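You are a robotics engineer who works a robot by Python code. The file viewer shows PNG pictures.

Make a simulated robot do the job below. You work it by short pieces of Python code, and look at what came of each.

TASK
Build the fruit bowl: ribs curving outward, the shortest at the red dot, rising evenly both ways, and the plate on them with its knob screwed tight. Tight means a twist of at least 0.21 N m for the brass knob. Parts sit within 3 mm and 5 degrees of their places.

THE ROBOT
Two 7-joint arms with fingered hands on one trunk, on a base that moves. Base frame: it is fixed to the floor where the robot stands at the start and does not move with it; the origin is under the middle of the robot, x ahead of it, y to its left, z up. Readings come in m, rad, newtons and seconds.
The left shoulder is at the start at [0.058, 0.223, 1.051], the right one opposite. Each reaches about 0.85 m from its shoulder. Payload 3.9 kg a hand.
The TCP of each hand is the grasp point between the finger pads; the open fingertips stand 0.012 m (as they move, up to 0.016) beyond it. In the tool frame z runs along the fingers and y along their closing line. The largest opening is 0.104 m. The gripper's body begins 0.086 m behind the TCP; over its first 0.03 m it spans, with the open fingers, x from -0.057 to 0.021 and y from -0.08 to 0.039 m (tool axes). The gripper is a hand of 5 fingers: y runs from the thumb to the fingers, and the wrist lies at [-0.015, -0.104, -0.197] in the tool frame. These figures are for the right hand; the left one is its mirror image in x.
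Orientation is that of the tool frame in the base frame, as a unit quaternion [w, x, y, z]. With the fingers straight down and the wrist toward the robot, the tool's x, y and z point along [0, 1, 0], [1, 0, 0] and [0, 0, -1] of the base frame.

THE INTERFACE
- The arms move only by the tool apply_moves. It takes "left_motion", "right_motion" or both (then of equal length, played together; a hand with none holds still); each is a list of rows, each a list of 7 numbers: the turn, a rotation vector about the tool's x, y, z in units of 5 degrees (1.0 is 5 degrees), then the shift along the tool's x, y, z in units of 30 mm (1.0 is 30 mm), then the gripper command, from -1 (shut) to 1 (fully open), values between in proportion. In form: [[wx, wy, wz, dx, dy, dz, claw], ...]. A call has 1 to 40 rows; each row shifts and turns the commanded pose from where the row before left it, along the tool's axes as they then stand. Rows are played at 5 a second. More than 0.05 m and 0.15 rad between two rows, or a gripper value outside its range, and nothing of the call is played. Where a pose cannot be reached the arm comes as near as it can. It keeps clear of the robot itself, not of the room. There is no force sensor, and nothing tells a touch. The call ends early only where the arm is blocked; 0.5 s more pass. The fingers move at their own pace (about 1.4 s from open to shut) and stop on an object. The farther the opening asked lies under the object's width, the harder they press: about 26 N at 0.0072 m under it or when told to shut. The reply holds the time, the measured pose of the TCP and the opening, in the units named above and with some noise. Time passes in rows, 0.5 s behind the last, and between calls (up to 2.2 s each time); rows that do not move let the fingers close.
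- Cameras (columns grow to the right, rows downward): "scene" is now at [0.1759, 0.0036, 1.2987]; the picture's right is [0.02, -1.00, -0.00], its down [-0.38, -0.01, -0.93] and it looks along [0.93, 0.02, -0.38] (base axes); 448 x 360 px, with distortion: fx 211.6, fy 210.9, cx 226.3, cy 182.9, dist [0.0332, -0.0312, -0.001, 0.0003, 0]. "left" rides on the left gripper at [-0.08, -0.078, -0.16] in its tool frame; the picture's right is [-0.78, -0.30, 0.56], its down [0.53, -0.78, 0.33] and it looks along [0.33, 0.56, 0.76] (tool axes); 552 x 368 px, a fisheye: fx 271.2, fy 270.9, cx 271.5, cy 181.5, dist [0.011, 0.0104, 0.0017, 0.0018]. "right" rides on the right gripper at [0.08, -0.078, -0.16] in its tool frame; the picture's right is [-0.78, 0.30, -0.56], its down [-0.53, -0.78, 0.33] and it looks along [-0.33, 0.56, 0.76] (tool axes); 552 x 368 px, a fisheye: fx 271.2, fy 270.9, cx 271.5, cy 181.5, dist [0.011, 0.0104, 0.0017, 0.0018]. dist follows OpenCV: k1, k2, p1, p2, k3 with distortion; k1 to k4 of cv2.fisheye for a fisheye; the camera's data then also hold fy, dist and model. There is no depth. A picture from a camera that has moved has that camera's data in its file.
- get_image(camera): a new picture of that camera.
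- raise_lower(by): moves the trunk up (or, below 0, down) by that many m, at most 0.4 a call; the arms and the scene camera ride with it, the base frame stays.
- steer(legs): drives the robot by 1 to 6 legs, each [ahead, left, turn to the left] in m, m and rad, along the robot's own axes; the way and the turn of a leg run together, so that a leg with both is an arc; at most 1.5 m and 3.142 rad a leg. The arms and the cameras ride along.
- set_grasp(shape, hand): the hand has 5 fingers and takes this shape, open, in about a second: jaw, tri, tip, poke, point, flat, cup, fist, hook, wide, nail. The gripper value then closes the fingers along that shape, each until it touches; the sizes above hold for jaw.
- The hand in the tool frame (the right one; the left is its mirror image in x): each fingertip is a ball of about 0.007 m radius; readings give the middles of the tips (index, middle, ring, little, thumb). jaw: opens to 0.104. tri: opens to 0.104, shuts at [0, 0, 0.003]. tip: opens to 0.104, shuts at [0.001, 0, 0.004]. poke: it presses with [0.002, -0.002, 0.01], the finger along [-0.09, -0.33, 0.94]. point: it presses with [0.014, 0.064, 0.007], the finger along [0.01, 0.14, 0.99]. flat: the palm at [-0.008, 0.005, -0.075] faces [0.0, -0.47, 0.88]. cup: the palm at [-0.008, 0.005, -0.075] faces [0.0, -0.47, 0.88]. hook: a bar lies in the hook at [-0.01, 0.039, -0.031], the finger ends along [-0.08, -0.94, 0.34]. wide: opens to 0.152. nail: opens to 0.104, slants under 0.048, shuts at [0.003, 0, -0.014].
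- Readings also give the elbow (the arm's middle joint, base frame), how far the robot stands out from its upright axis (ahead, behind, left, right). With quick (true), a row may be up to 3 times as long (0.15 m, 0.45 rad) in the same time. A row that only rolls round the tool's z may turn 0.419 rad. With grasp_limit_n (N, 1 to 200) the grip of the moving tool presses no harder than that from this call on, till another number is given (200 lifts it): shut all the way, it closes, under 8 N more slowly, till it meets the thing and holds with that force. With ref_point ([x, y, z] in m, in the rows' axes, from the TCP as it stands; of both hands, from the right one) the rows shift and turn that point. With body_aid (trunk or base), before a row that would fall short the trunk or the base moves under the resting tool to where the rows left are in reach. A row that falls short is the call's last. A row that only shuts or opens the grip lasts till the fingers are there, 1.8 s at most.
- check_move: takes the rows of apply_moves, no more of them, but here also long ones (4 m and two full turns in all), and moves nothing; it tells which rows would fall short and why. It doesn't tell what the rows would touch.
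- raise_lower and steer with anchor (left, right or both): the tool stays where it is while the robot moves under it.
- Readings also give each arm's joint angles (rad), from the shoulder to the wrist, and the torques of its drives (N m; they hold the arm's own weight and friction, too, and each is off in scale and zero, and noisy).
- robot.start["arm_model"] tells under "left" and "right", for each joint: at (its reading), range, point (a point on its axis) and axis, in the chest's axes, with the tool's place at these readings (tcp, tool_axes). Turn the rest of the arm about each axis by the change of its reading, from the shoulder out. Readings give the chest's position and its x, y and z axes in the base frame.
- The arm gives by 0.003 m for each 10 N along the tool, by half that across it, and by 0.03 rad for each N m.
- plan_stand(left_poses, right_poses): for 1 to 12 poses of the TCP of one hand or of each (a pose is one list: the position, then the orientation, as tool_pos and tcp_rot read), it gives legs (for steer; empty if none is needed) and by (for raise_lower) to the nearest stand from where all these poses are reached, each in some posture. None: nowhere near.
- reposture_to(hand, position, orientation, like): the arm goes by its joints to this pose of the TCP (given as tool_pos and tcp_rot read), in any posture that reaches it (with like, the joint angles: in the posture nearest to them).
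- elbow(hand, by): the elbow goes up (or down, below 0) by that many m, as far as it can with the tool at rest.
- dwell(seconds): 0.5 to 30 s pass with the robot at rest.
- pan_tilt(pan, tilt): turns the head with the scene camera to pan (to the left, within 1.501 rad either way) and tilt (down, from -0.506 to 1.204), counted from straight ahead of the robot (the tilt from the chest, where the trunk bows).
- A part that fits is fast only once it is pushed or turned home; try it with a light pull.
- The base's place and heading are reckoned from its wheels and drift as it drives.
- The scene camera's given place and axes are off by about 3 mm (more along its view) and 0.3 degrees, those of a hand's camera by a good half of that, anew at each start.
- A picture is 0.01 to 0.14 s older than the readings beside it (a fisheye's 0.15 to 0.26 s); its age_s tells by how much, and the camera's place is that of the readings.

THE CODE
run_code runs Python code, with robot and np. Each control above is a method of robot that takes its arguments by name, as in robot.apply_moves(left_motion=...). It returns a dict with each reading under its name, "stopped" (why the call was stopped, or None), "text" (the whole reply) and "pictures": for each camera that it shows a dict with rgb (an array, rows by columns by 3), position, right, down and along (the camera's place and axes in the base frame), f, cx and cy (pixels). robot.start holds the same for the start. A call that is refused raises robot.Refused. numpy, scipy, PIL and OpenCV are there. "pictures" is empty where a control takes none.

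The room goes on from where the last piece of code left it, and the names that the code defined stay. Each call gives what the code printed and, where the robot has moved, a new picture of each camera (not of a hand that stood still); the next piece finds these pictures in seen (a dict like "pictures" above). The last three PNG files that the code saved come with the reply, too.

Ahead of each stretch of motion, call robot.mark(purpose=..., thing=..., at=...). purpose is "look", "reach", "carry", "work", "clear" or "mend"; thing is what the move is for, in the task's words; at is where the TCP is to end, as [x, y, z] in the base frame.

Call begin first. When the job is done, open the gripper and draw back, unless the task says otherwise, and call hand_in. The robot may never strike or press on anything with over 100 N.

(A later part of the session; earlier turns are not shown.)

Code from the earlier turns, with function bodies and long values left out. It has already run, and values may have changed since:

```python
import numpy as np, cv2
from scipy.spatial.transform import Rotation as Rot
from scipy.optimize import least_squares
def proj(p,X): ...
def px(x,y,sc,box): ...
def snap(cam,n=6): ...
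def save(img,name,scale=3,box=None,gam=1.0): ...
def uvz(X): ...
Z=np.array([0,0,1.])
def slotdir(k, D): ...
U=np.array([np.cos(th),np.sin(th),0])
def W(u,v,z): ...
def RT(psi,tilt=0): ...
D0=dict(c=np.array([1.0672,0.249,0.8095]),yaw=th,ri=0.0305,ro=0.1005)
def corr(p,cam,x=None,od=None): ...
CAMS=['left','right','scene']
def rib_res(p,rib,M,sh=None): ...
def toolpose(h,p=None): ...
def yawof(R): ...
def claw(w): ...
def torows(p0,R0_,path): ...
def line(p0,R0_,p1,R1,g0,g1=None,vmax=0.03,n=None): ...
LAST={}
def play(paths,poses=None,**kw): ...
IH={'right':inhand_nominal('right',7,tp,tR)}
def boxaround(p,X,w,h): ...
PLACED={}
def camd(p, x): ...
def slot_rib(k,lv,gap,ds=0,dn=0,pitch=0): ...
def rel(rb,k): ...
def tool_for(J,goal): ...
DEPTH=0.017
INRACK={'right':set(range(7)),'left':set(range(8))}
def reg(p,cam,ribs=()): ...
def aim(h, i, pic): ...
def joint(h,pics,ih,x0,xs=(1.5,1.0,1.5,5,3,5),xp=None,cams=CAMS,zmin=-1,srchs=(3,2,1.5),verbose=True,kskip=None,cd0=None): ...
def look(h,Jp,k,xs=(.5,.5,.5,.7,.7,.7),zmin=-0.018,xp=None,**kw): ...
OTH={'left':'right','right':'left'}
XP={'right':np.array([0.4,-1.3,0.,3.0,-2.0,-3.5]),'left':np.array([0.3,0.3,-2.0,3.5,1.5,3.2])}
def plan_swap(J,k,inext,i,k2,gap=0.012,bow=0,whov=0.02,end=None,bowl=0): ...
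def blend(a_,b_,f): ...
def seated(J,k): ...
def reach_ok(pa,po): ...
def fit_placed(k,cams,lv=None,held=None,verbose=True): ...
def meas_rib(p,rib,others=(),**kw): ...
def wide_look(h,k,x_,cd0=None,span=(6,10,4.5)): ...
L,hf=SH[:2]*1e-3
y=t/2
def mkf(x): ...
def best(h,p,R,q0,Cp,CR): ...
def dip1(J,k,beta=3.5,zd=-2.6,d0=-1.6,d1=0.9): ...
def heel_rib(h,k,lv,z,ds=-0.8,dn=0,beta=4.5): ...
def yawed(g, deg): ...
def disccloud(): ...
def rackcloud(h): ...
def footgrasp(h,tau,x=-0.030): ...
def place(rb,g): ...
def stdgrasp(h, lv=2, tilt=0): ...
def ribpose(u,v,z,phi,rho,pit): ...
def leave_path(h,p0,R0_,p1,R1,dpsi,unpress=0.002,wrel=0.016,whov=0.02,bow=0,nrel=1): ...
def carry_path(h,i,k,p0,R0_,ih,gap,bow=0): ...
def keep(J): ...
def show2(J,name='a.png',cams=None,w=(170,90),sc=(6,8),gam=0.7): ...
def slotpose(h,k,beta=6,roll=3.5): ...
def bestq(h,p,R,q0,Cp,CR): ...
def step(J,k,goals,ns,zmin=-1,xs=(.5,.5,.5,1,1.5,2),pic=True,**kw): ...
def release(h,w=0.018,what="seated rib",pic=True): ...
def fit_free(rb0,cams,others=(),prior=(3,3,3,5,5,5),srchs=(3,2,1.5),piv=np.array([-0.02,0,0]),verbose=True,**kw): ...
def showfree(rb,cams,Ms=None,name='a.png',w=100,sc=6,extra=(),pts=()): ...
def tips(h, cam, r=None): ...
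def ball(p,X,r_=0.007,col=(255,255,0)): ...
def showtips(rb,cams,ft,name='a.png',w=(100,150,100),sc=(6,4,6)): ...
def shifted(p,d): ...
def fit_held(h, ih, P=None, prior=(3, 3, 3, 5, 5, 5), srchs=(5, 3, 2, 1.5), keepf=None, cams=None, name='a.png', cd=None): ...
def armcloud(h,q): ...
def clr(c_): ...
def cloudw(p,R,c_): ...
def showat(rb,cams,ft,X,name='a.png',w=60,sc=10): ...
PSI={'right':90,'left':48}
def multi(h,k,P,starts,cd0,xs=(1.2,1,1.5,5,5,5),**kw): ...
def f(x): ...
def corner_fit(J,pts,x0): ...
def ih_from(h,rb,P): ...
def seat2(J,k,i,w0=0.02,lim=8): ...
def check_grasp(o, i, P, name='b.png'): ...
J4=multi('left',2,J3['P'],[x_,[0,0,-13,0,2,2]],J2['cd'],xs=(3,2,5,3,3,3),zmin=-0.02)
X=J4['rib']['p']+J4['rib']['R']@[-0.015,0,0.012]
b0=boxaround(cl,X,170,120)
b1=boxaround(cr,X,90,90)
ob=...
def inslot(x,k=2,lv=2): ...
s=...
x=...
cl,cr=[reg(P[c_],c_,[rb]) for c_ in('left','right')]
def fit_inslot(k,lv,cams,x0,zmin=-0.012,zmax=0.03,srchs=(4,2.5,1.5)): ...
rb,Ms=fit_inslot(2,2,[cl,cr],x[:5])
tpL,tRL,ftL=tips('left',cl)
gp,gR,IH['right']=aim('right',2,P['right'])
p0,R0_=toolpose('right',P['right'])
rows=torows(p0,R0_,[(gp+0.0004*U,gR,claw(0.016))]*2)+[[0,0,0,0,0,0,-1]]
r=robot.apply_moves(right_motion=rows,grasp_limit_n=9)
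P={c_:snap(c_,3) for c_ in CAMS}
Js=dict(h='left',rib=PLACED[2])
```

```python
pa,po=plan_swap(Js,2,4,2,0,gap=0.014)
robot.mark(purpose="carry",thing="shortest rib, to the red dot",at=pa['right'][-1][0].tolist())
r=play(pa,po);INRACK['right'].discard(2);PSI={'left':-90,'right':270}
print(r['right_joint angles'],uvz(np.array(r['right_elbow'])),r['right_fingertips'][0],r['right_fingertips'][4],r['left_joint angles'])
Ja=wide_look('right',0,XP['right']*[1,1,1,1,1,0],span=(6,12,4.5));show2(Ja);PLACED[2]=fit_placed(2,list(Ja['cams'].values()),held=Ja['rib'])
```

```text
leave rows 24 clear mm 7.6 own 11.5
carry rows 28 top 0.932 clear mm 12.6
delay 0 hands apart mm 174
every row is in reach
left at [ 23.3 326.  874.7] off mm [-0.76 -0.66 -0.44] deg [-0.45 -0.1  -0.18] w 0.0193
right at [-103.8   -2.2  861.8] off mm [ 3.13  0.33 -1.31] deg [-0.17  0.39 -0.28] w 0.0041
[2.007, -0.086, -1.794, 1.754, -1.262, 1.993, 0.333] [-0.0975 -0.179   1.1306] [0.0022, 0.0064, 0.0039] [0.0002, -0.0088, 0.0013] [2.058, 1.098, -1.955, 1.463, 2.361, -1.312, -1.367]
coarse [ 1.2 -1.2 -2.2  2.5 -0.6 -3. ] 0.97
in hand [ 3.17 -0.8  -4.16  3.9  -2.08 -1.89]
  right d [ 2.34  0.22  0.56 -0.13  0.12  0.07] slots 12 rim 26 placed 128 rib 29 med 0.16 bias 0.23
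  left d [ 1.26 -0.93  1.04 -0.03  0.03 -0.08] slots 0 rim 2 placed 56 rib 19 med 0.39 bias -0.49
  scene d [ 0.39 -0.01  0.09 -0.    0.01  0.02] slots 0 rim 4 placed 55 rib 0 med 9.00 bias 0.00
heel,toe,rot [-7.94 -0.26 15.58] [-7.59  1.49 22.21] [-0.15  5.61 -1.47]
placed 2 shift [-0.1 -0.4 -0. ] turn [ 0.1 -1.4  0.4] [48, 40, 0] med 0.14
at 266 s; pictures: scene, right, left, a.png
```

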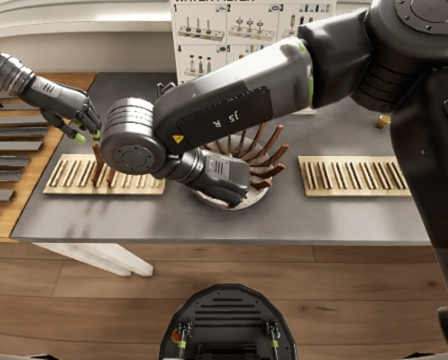

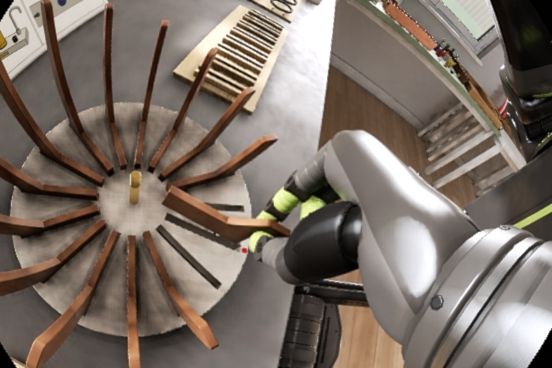

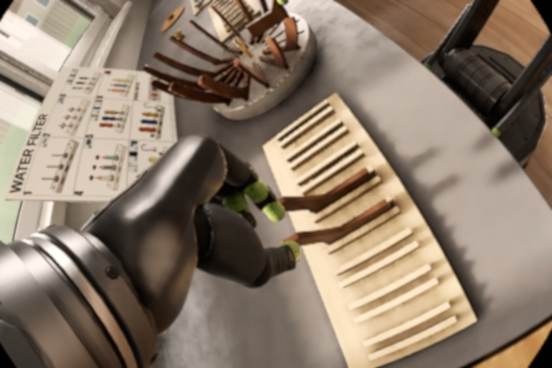

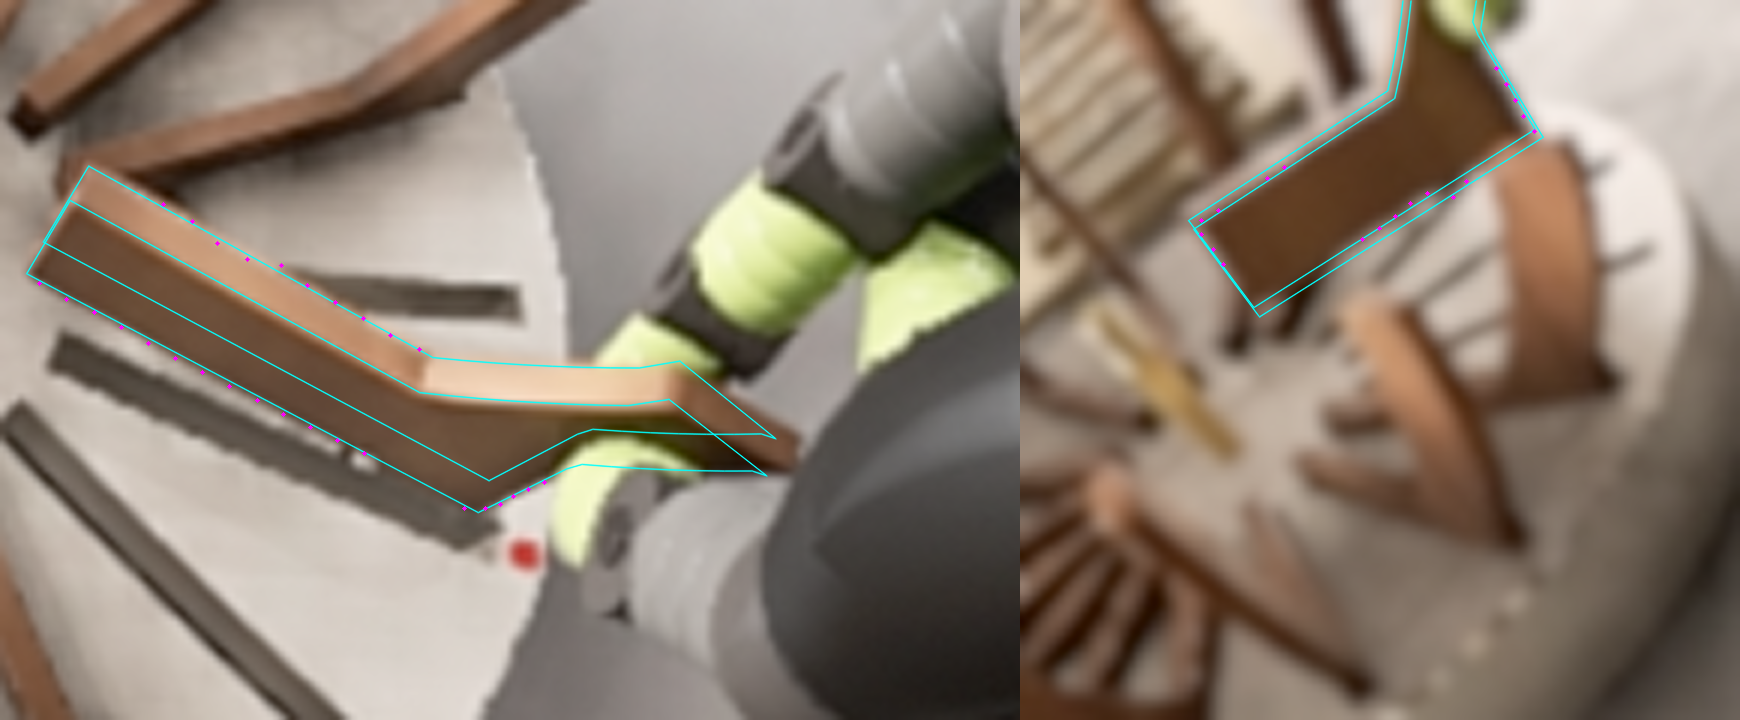

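```python
g2=heel_rib('right',0,0,2.2,-0.8,0,5)
robot.mark(purpose="carry",thing="shortest rib, to the red dot",at=tool_for(Ja,g2)[0].tolist())
r=robot.elbow(hand='right',by=0.04);LAST['r']=r;print(r['right_joint angles'],uvz(np.array(r['right_elbow'])))
Jb=look('right',Ja,0,zmin=-1,xs=(.5,.5,.5,1,1.5,2),srchs=(4,3,2,1.5),verbose=False)
g1=blend(Jb['rib'],g2,0.75);g1['p']=g1['p']+0.25*(Jb['rib']['p'][2]-g2['p'][2])*Z
J1=step(Jb,0,[g1,g2],[2,2])
```

```text
[2.11, -0.122, -1.902, 1.747, -1.189, 1.866, 0.281] [-0.1098 -0.1629  1.1662]
heel,toe,rot [-7.29  0.57 15.22] [-6.99  2.08 21.34] [-0.33  5.17 -1.26]
right at [-110.8   -1.2  851. ] off mm [-2.41 -0.29  1.4 ] deg [-0.22 -0.44 -0.18] w 0.0041
heel,toe,rot [-0.56 -1.97  2.87] [-0.29 -1.05  8.85] [-1.07  5.06 -0.73]
in hand [ 3.35 -0.79 -4.18  5.19 -2.82 -1.37] change [ 0.2 -0.3  0.1  1.1 -0.3  0.8] [2.026, -0.113, -1.836, 1.773, -1.251, 1.948, 0.34] {'right': (24, 0.22), 'left': (16, 0.45), 'scene': (0, 9.0)}
at 268 s; pictures: scene, right, a.png, b.png
```

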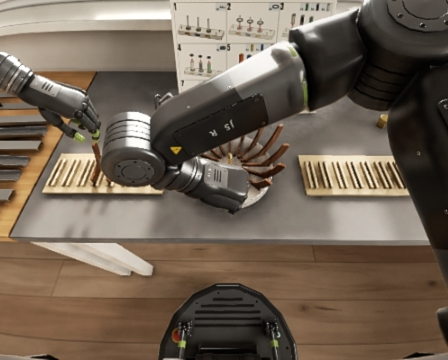

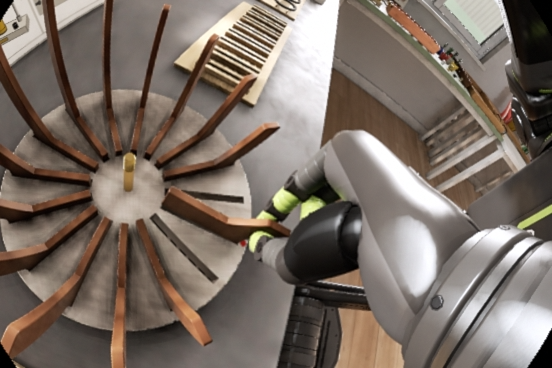

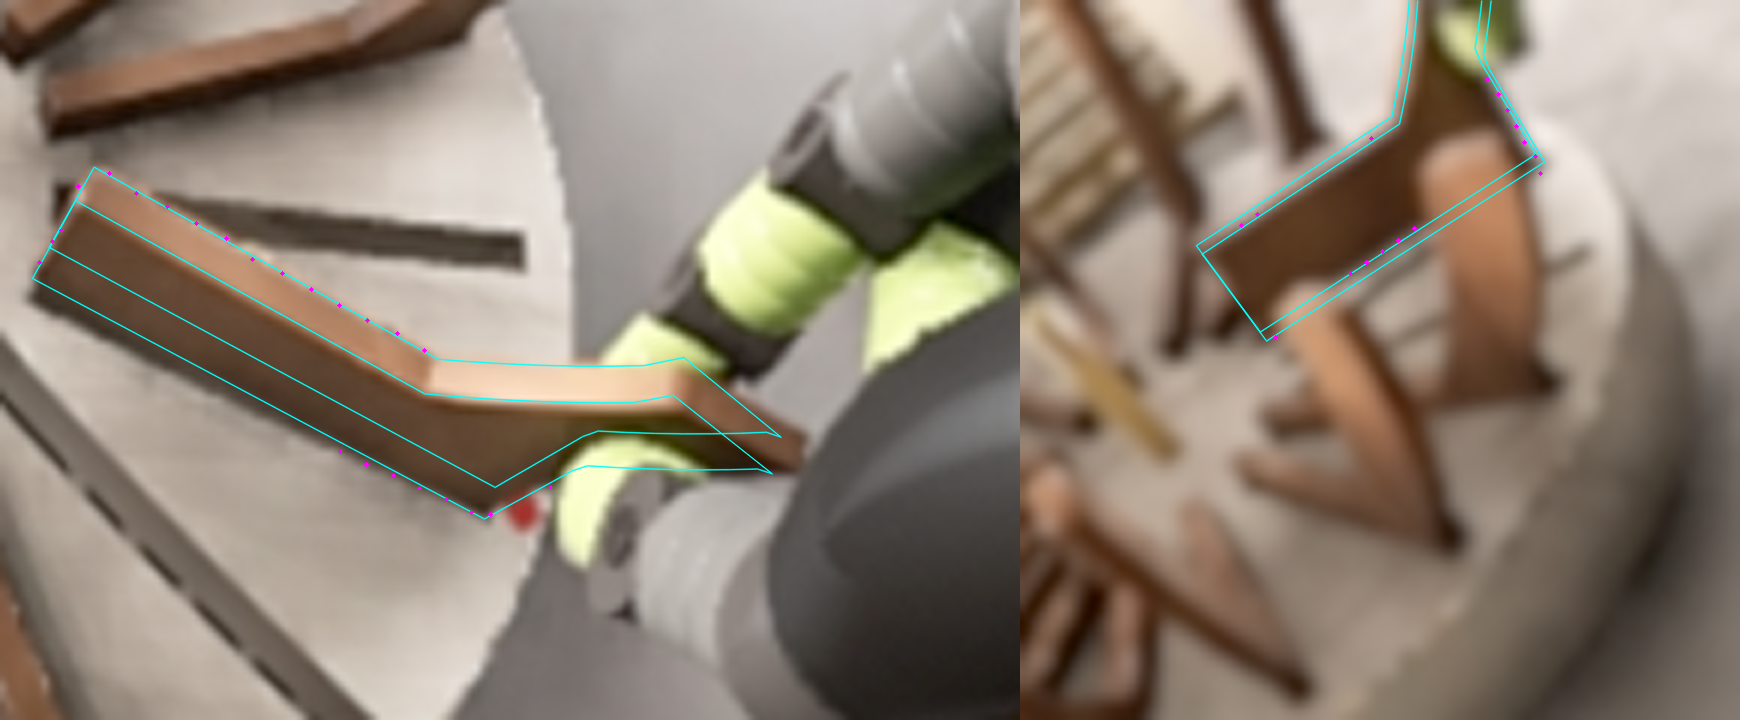

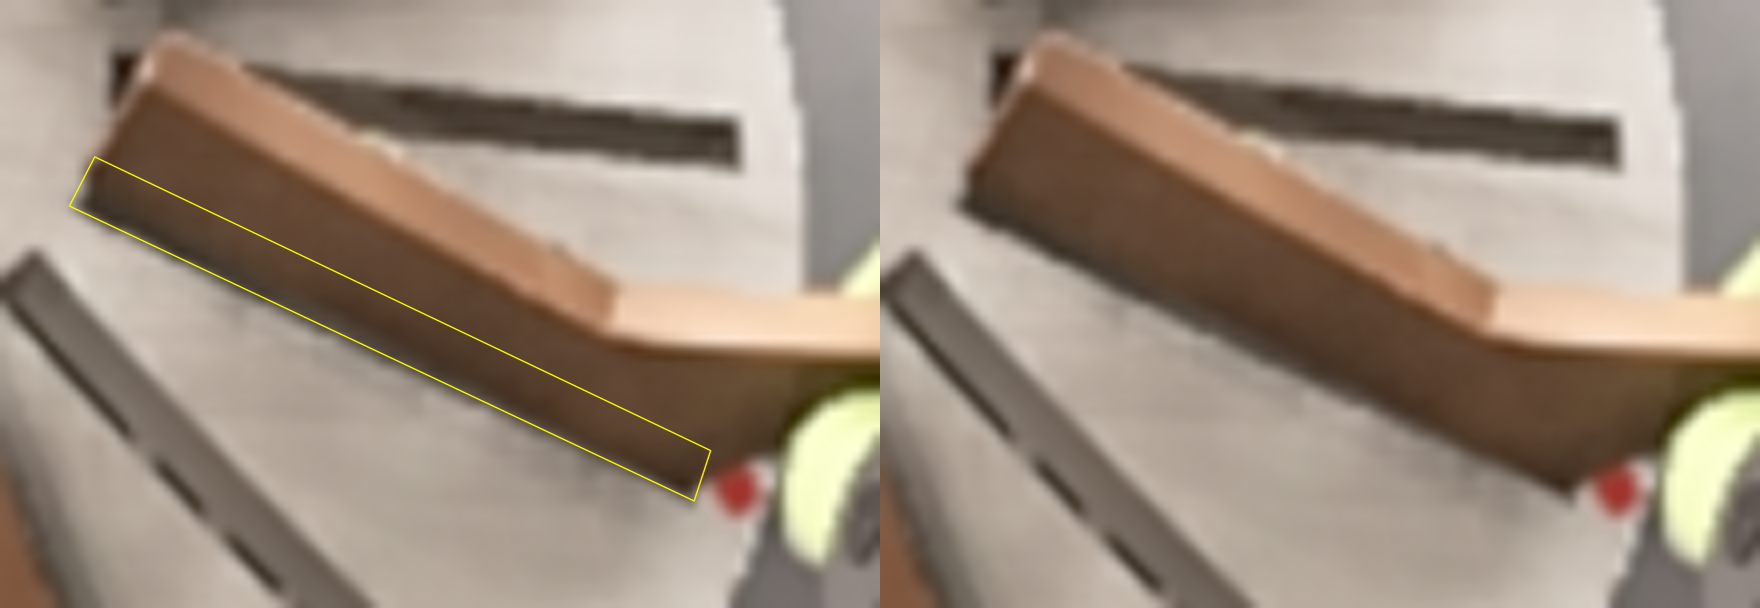

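```python
J1=joint('right',J1['P'],IH['right'],Jb['x'],xs=(.3,.3,.3,.4,.5,.7),zmin=-0.02,kskip=0,cd0=J1['cd'],srchs=(2,1.5));print(*rel(J1['rib'],0));show2(J1)
```

```text
in hand [ 3.49 -0.71 -4.01  4.23 -2.36 -1.89]
  right d [ 2.23  0.4  -1.75 -0.09  0.15  0.18] slots 12 rim 23 placed 127 rib 15 med 0.30 bias 0.12
  left d [ 1.89 -1.18  1.09 -0.    0.04 -0.13] slots 0 rim 3 placed 59 rib 8 med 0.28 bias -0.34
  scene d [0.65 0.02 0.1  0.   0.01 0.02] slots 0 rim 3 placed 45 rib 0 med 9.00 bias -0.00
[-1.05 -1.1   2.43] [-0.74 -0.79  8.95] [-0.05  5.5  -0.26]
at 268 s; pictures: a.png
```

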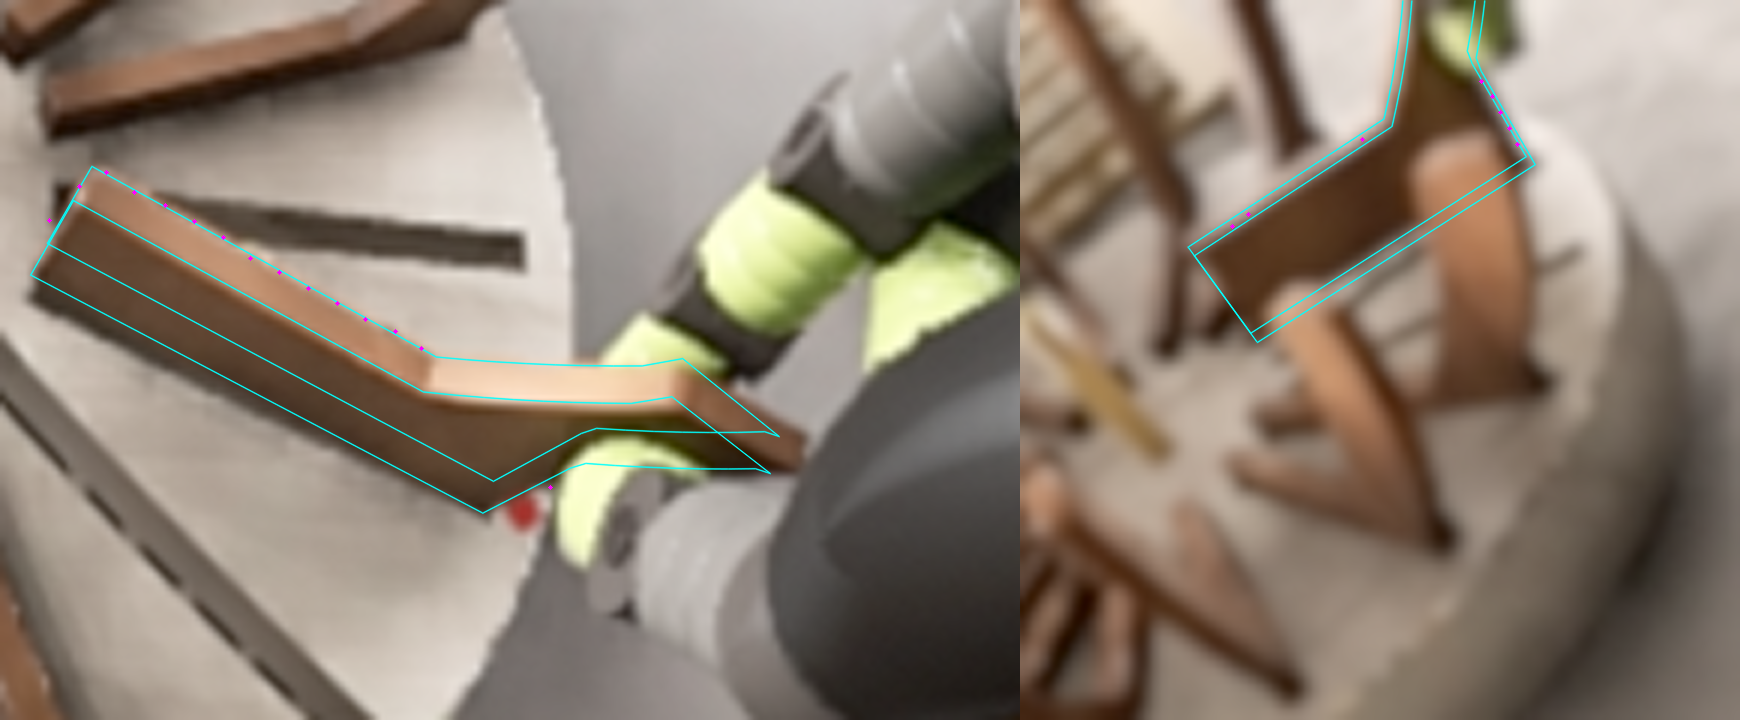

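```python
robot.mark(purpose="work",thing="shortest rib into its slot",at=tool_for(J1,slot_rib(0,0,-DEPTH))[0].tolist())
J2=step(J1,0,[heel_rib('right',0,0,1.3,-1.0,0,5.4),heel_rib('right',0,0,-3.0,-0.8,0,5.2)],[1,3],zmin=-0.02,xs=(.6,.5,.8,1,1.2,1.5));print(LAST['r']['right_fingertips'][0],LAST['r']['right_fingertips'][4])
```

```text
right at [-109.6   -2.6  843.8] off mm [ 1.24 -0.33 -1.82] deg [-0.17  0.01  0.29] w 0.0041
heel,toe,rot [-0.91  0.5  -4.16] [-0.65  1.05  1.77] [-0.39  5.01 -0.45]
in hand [ 3.63 -0.81 -3.51  4.72 -2.65 -1.24] change [ 0.1 -0.1  0.5  0.5 -0.3  0.6] [1.955, -0.101, -1.813, 1.772, -1.306, 1.99, 0.347] {'right': (16, 0.12), 'left': (9, 0.2), 'scene': (0, 9.0)}
[0.0022, 0.0064, 0.0039] [0.0002, -0.0088, 0.0013]
at 270 s; pictures: scene, right, a.png, b.png
```

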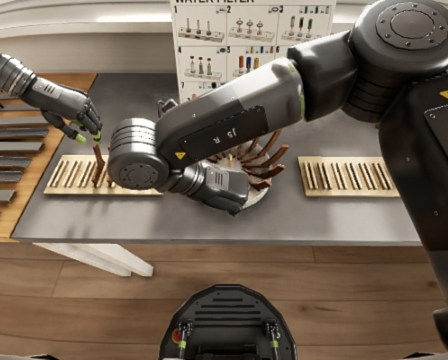

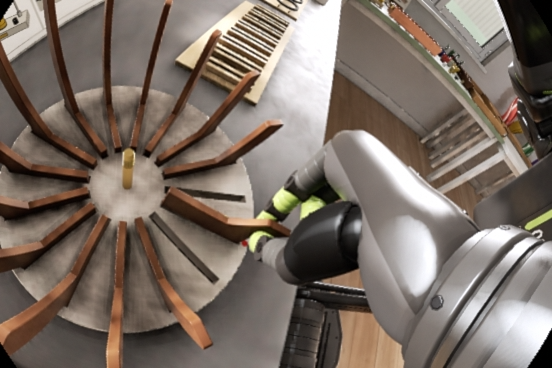

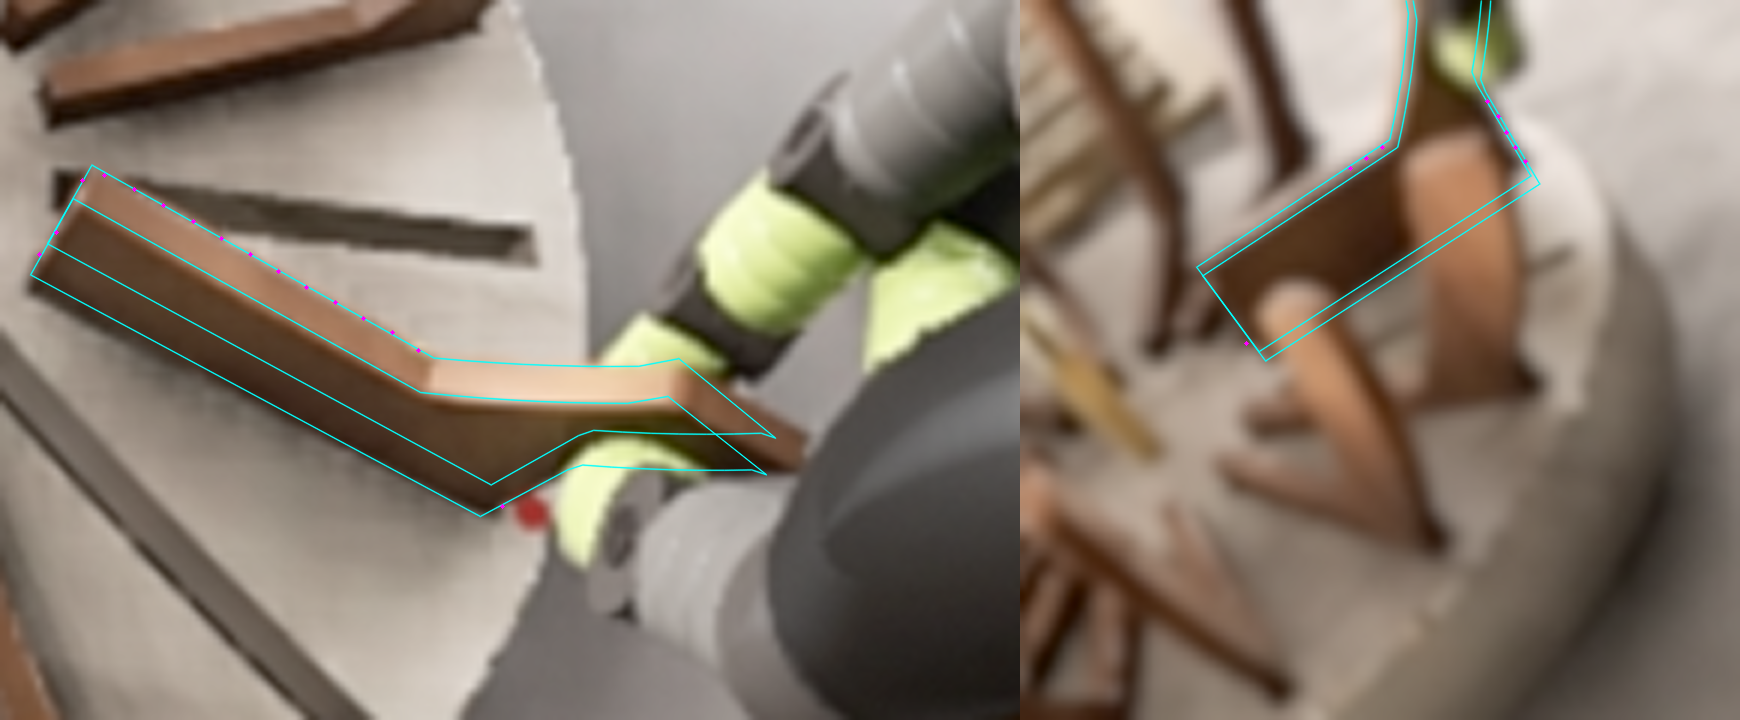

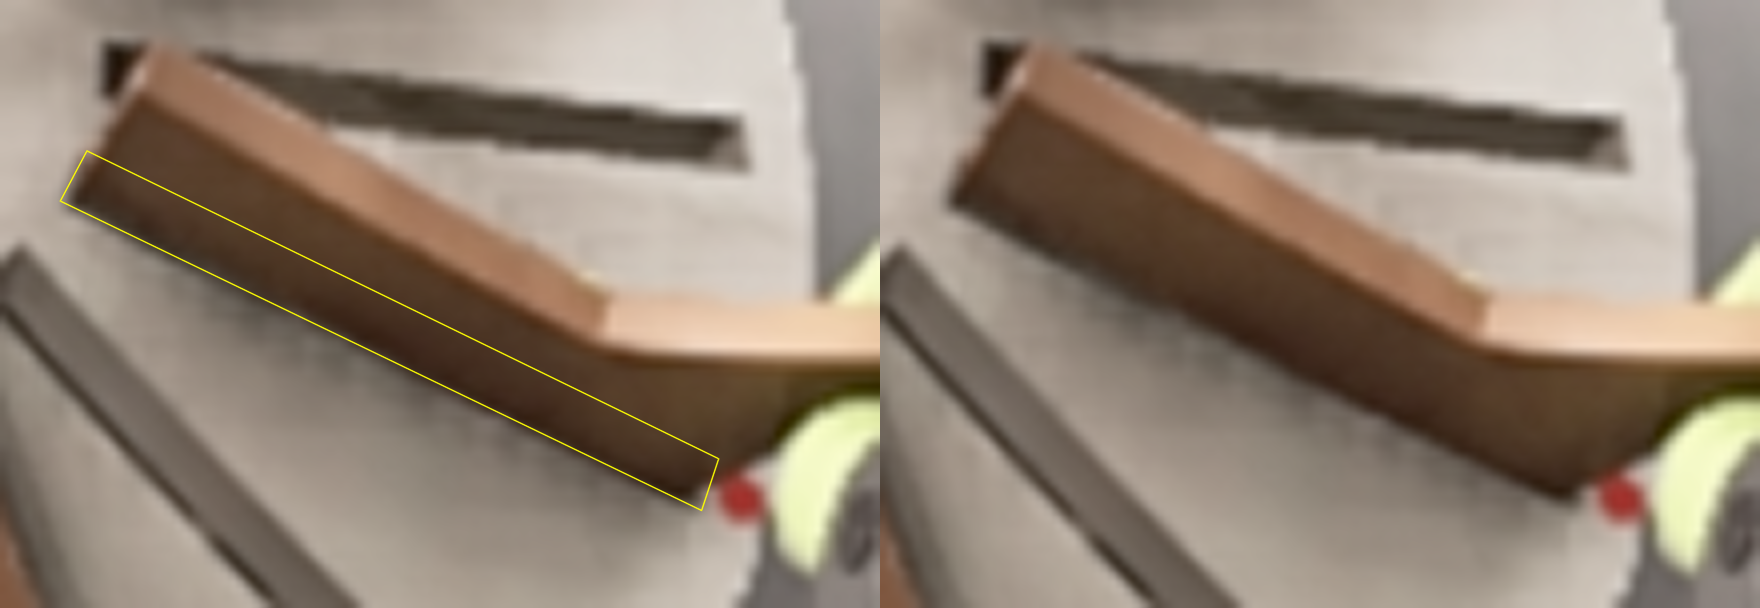

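```python
def seat2(J,k,i,w0=0.02,lim=9,ds=1.1):
    h=J['h'];o=OTH[h];lv=J['ih']['lv'];pa={h:[]};po={h:(J['tp'],J['tR'])};p0,R0_=po[h];he,to,ro=rel(J['rib'],k);be=ro[1]
    for g,n in((heel_rib(h,k,lv,he[2]-0.5,ds,0,be),1),(heel_rib(h,k,lv,-10,ds,0,be*0.6),3),(heel_rib(h,k,lv,-19.0,0.3,0,-0.4),3)):
        p1,R1=tool_for(J,g);pa[h]+=[(p0+(p1-p0)*s,Rot.from_rotvec(Rot.from_matrix(R1@R0_.T).as_rotvec()*s).as_matrix()@R0_,-1) for s in np.arange(1,n+1)/n];p0,R0_=p1,R1
    pa[h]+=[pa[h][-1]]*2
    t_=robot.check_move(**{h+'_motion':torows(*po[h],pa[h])})['text'].split('\n')[0];print(t_)
    if 'every row' not in t_:return None
    if i is not None:
        gp,gR,IH[o]=aim(o,i,J['P'][o]);po[o]=toolpose(o,J['P'][o]);pa[o]=line(*po[o],gp,gR,claw(w0),claw(0.016),n=5)+[(gp,gR,claw(0.016))]*3
    robot.mark(purpose="work",thing="rib of level %d home in its slot"%lv,at=p1.tolist())
    r=play(pa,po,grasp_limit_n=lim);print(r[h+'_joint angles'],r[h+'_fingertips'][0],r[h+'_fingertips'][4])
    J2=look(h,J,k,zmin=-0.003,xs=(1.2,.7,2,1.5,2,1.5),verbose=False);print('in hand',np.round(J2['x'],2),'seated',seated(J2,k),{c_:len(J2['MR'][c_]) for c_ in CAMS});show2(J2)
    return J2
J3=seat2(J2,0,4)
if J3:G=check_grasp('left',4,J3['P'])
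```

```text
every row is in reach
aim left 4 [-0.04  0.25  0.06] 24 med 0.10
right at [-108.4   -2.3  830.4] off mm [-1.24 -0.47  0.94] deg [ 0.05  0.09 -0.02] w 0.0042
left at [ 24.7 325.5 839.9] off mm [ 0.59 -0.3  -0.18] deg [-0.02 -0.07 -0.08] w 0.0177
[1.911, -0.098, -1.827, 1.71, -1.302, 1.991, 0.25] [0.0022, 0.0064, 0.0039] [0.0002, -0.0088, 0.0013]
heel,toe,rot [  0.73  -0.06 -17.49] [  0.73   0.65 -16.96] [ 0.38  0.44 -0.6 ]
in hand [ 3.03 -0.48 -4.71  4.31 -1.78 -0.62] seated True {'left': 2, 'right': 13, 'scene': 0}
aim left 4 [ 0.82 -1.06  0.07] 23 med 0.12
grasp error (tool axes, mm) [-0.3 -1.   0.2]
at 272 s; pictures: scene, right, left, a.png, b.png
```

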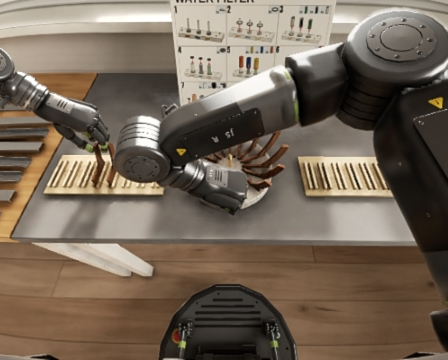

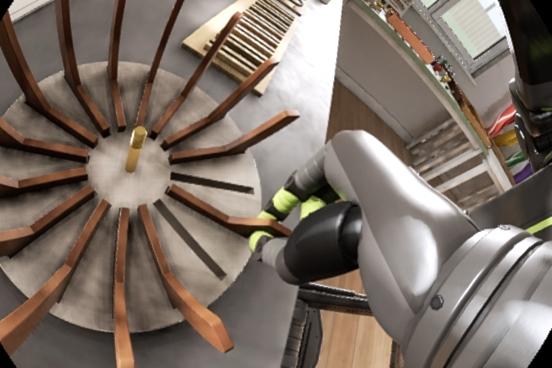

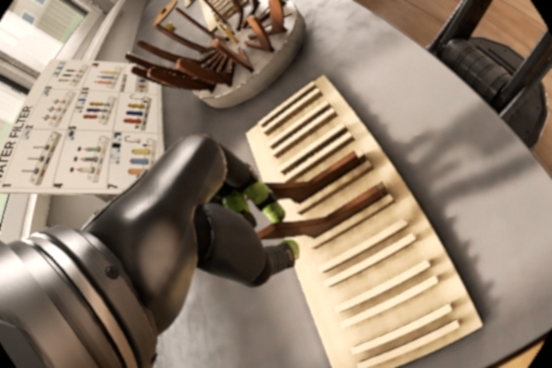

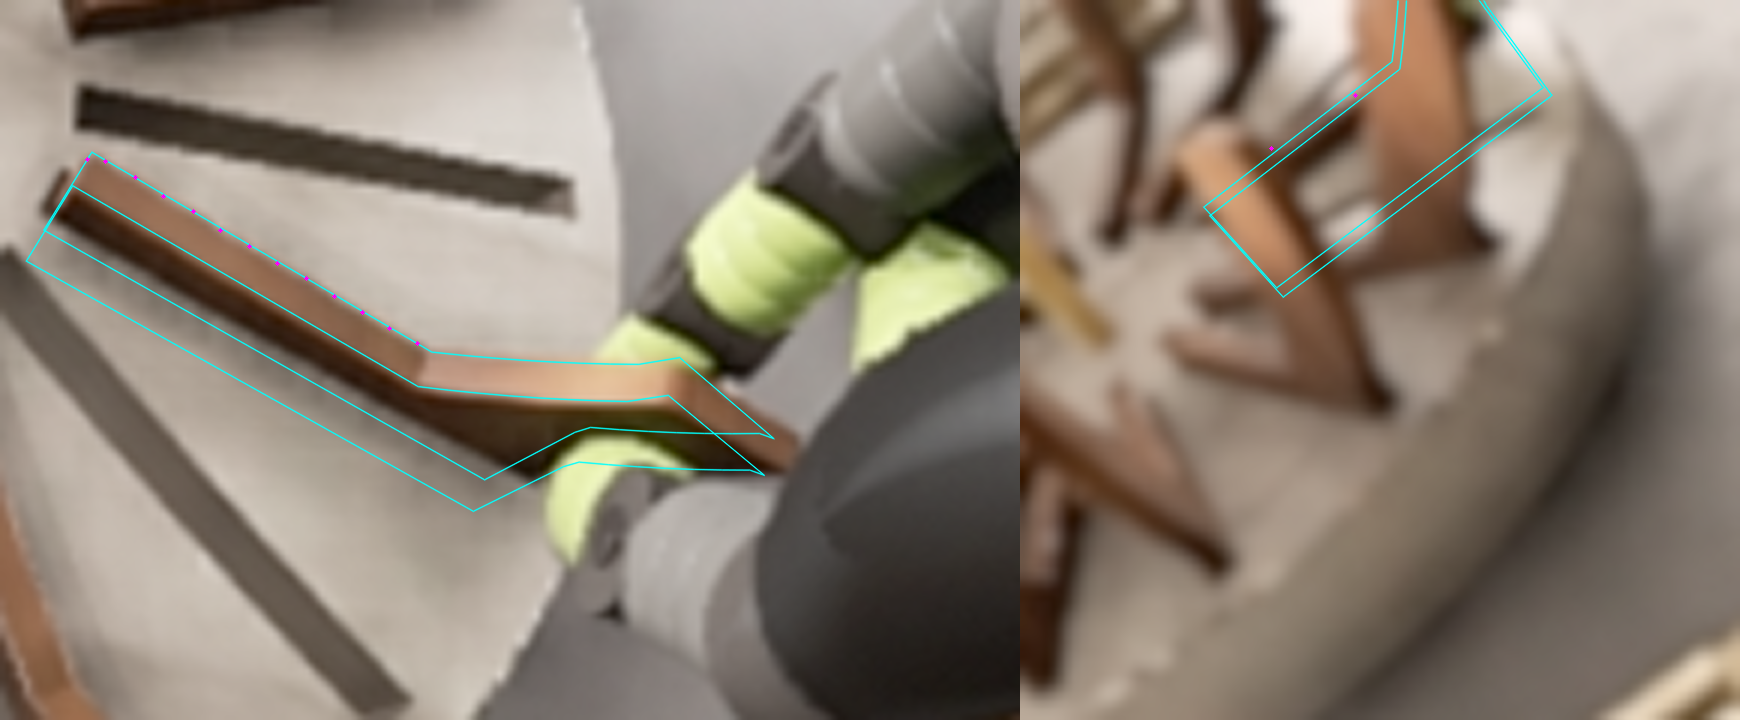

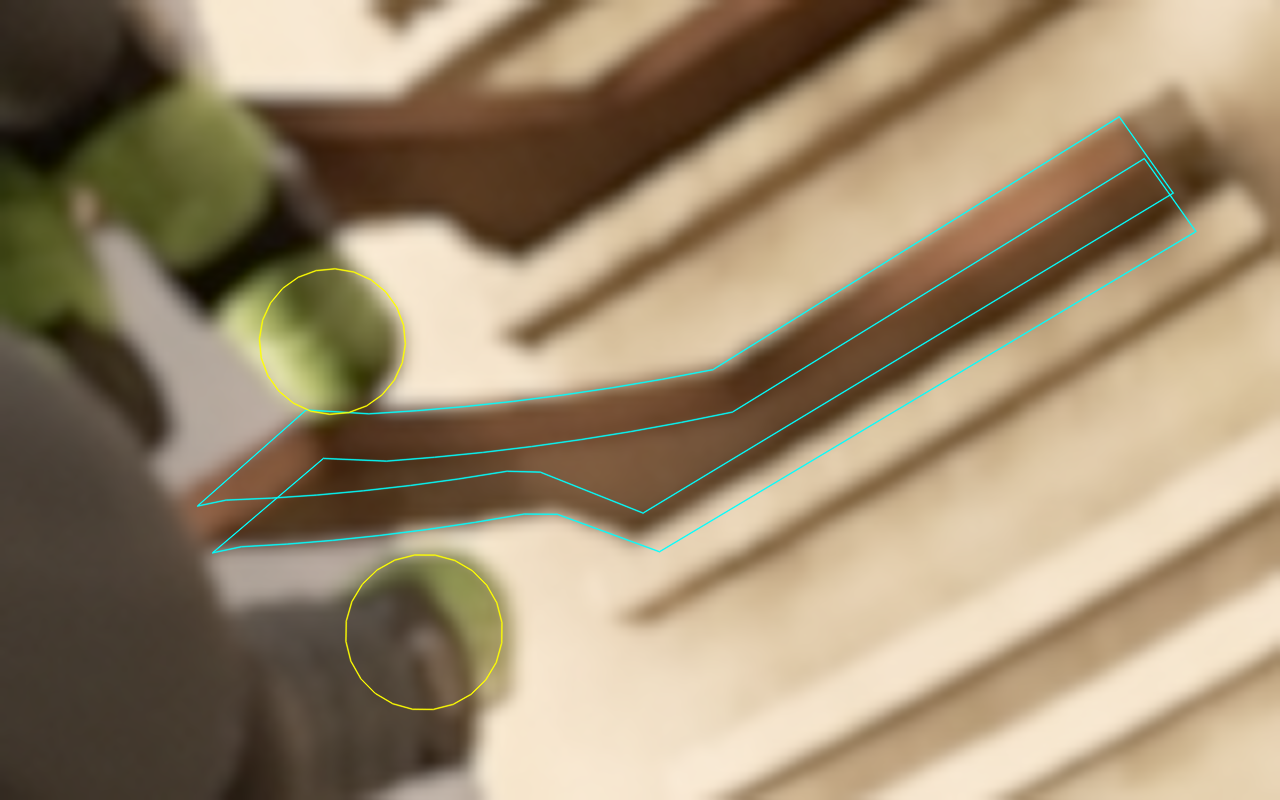

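```python
robot.mark(purpose="reach",thing="rib of level 1",at=toolpose('left')[0].tolist())
IH['left']=G[2]
r=robot.apply_moves(left_motion=[[0,0,0,0,0,0,-1]],right_motion=[[0,0,0,0,0,0,claw(0.018)]],grasp_limit_n=9);LAST['r']=r
print(r['clock'],[(r[h+'_fingertips'][0],r[h+'_fingertips'][4],r[h+'_width']) for h in('left','right')])
P={c_:snap(c_,3) for c_ in CAMS};check_grasp('left',4,P);cr=reg(P['right'],'right',[J3['rib']]);PLACED[0]=fit_placed(0,[camd(corr(P['right'],'right'),J3['cd']['right'])]);save(P['right']['rgb'],'a.png',7,(150,160,330,290),0.7)
PSI['right']=yawof(toolpose('right')[1])%360;Js=dict(h='right',rib=PLACED[0]);endR=(W(-0.02,-0.29,0.885),RT(90))
XP['left']=np.array([0,-0.3,-2,3.5,1,3.])
for bw in(0,0.04):pa,po=plan_swap(Js,0,None,4,1,gap=0.014,bow=bw,end=endR)
```

```text
273.4 [([-0.002, 0.0063, 0.0037], [-0.0004, -0.0094, 0.0029], 0.0023), ([0.0, 0.0167, 0.0048], [0.0, -0.0159, 0.0034], 0.0166)]
aim left 4 [-0.43 -1.06  1.54] 20 med 0.08
grasp error (tool axes, mm) [ 1.  -1.7  0. ]
placed 0 shift [ 1.3 -0.2 -2.1] turn [-1.  0.  0.] [24] med 0.07
leave rows 30 clear mm 19.0 own 12.2
carry rows 25 top 0.944 clear mm 8.0
delay 3 hands apart mm 145
every row is in reach
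leave rows 30 clear mm 19.0 own 12.2
carry rows 25 top 0.956 clear mm 8.0
delay 3 hands apart mm 145
every row is in reach
at 273 s; pictures: scene, right, left, b.png, a.png
```

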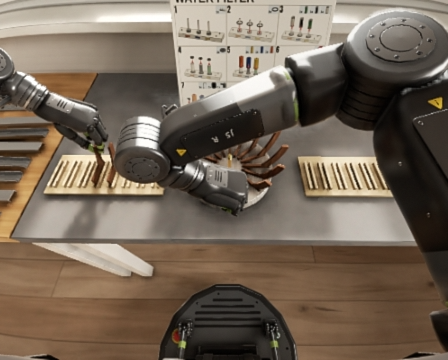

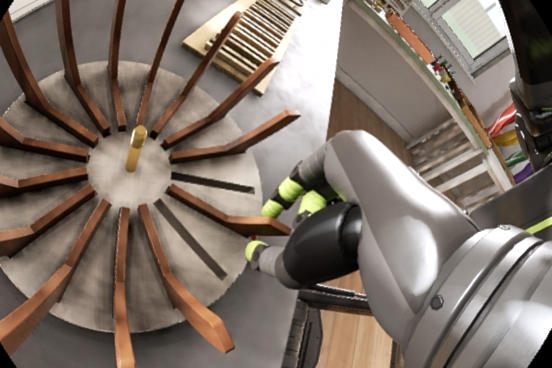

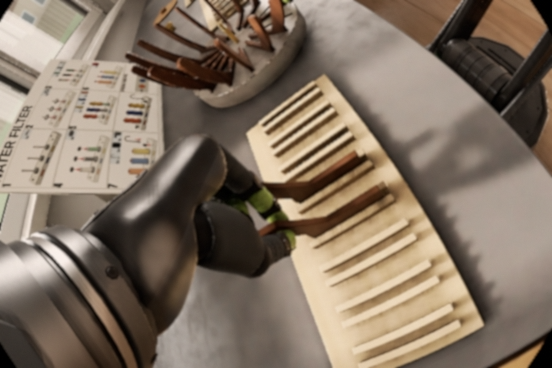

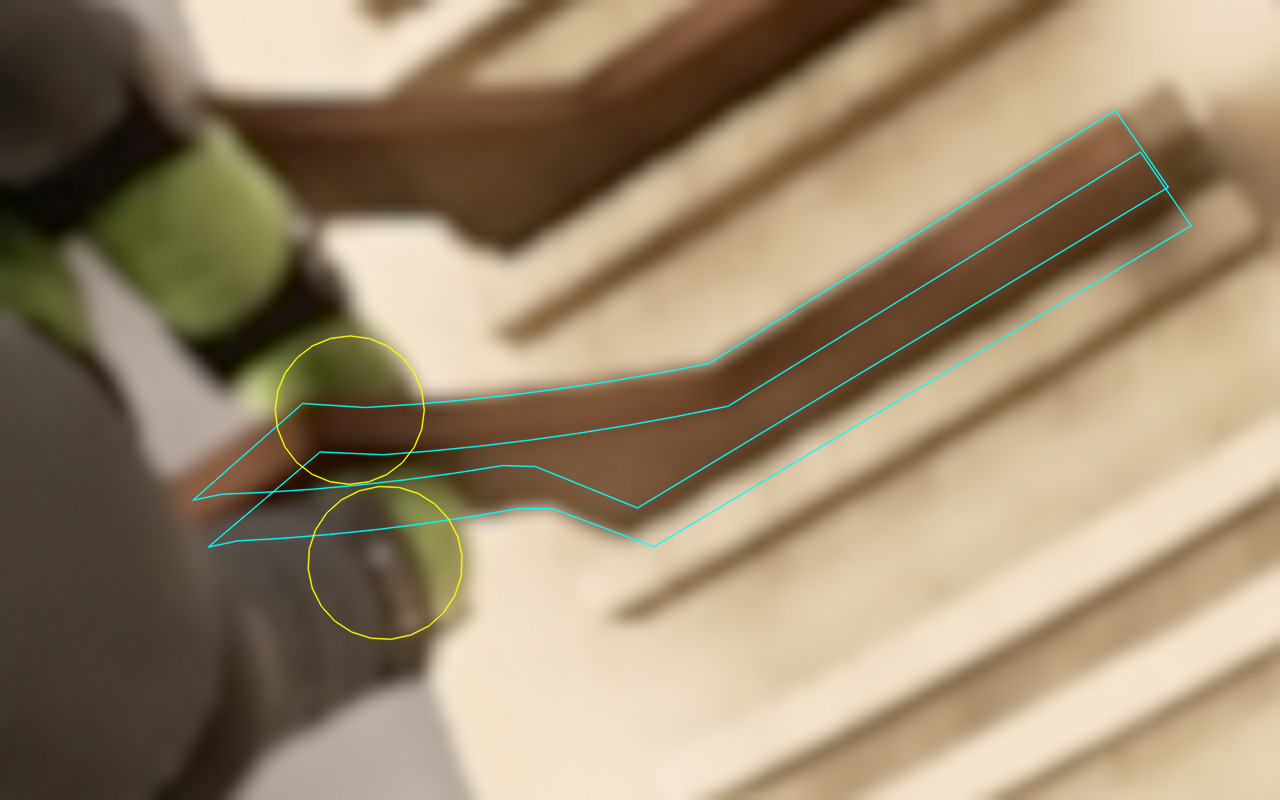

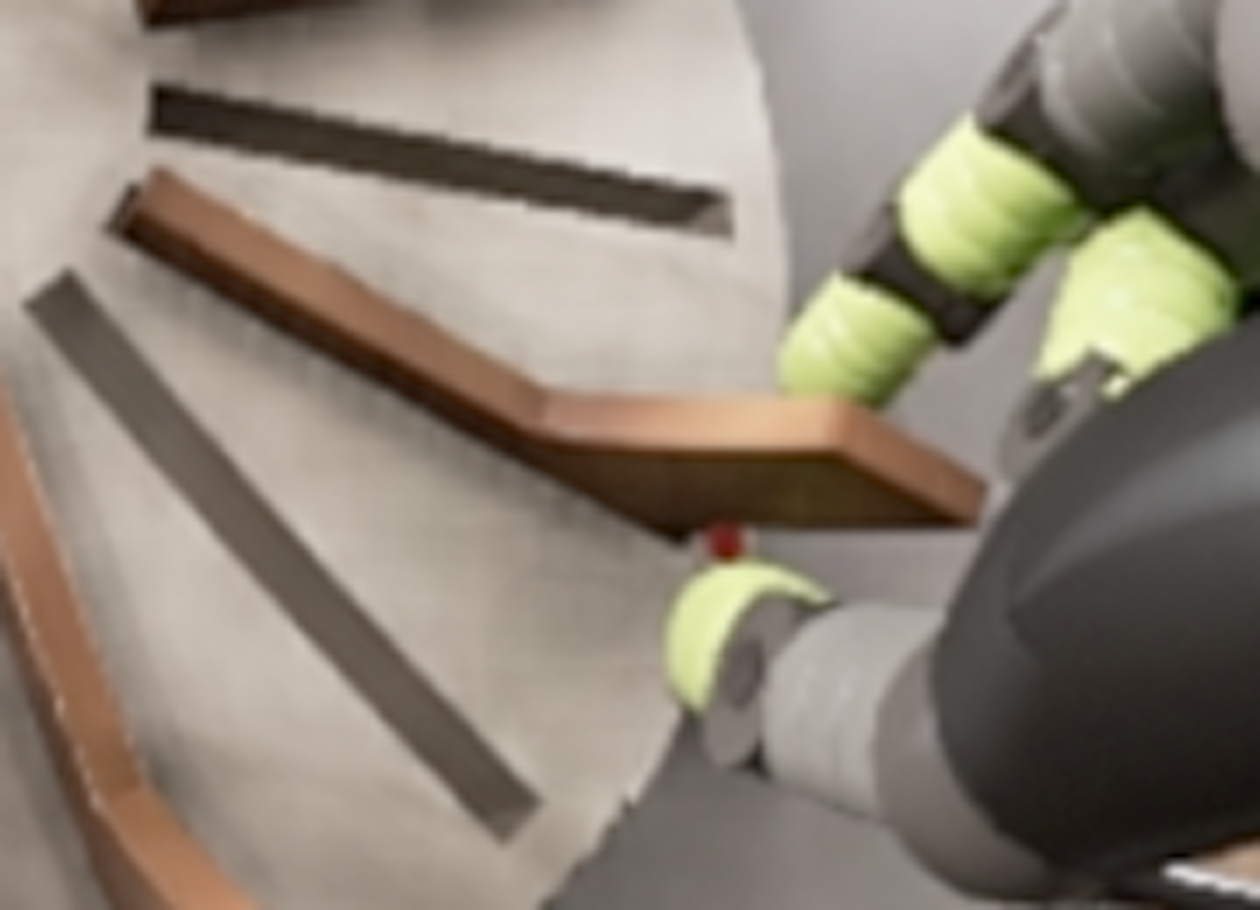

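```python
pa,po=plan_swap(Js,0,None,4,1,gap=0.015,bow=0.02,end=endR)
if reach_ok(pa,po):
    robot.mark(purpose="carry",thing="rib of level 1",at=pa['left'][-1][0].tolist())
    r=play(pa,po);INRACK['left'].discard(4);PSI={'left':70,'right':90}
    print(r['left_joint angles'],uvz(np.array(r['left_elbow'])),r['left_fingertips'][0],r['left_fingertips'][4],r['right_joint angles'])
    Ja=wide_look('left',1,XP['left'],span=(6,12,4.5));show2(Ja);PLACED[0]=fit_placed(0,list(Ja['cams'].values()),held=Ja['rib']);keep(Ja)
```

```text
leave rows 30 clear mm 19.0 own 12.2
carry rows 25 top 0.945 clear mm 8.0
delay 3 hands apart mm 147
every row is in reach
right at [ -20.5 -288.9  886.2] off mm [-0.5   1.11  1.18] deg [ 0.4   0.04 -0.16] w 0.0176
left at [-104.4   40.2  872.3] off mm [ 0.57 -0.8  -2.39] deg [ 0.17  0.16 -0.02] w 0.0022
[2.602, -0.182, -2.173, 2.053, 2.012, -1.347, 3.014] [-0.2017  0.1456  1.288 ] [-0.002, 0.0063, 0.0037] [-0.0008, -0.0082, 0.0038] [2.267, 1.169, -2.15, 1.73, -0.777, 1.183, 1.913]
coarse [ 0.  -0.3 -2.   4.   1.   5. ] 0.97
in hand [ 0.72  2.26 -1.2   7.36 -1.27  3.83]
  left d [-0.07 -1.1   0.18  0.03  0.03  0.05] slots 6 rim 27 placed 131 rib 27 med 0.09 bias -0.06
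  right d [ 0.58 -2.14 -0.79 -0.07 -0.09  0.14] slots 5 rim 2 placed 78 rib 24 med 0.21 bias 0.32
  scene d [-0.49 -0.67 -0.03 -0.   -0.    0.07] slots 0 rim 2 placed 8 rib 0 med 9.00 bias -0.00
heel,toe,rot [-3.22  2.45 12.71] [-2.53  3.45 22.3 ] [ 3.64  8.08 -1.1 ]
placed 0 shift [-0.1 -0.1 -1.6] turn [ 1.4 -0.8  0. ] [31, 25, 11] med 0.15
at 281 s; pictures: scene, right, left, a.png
```

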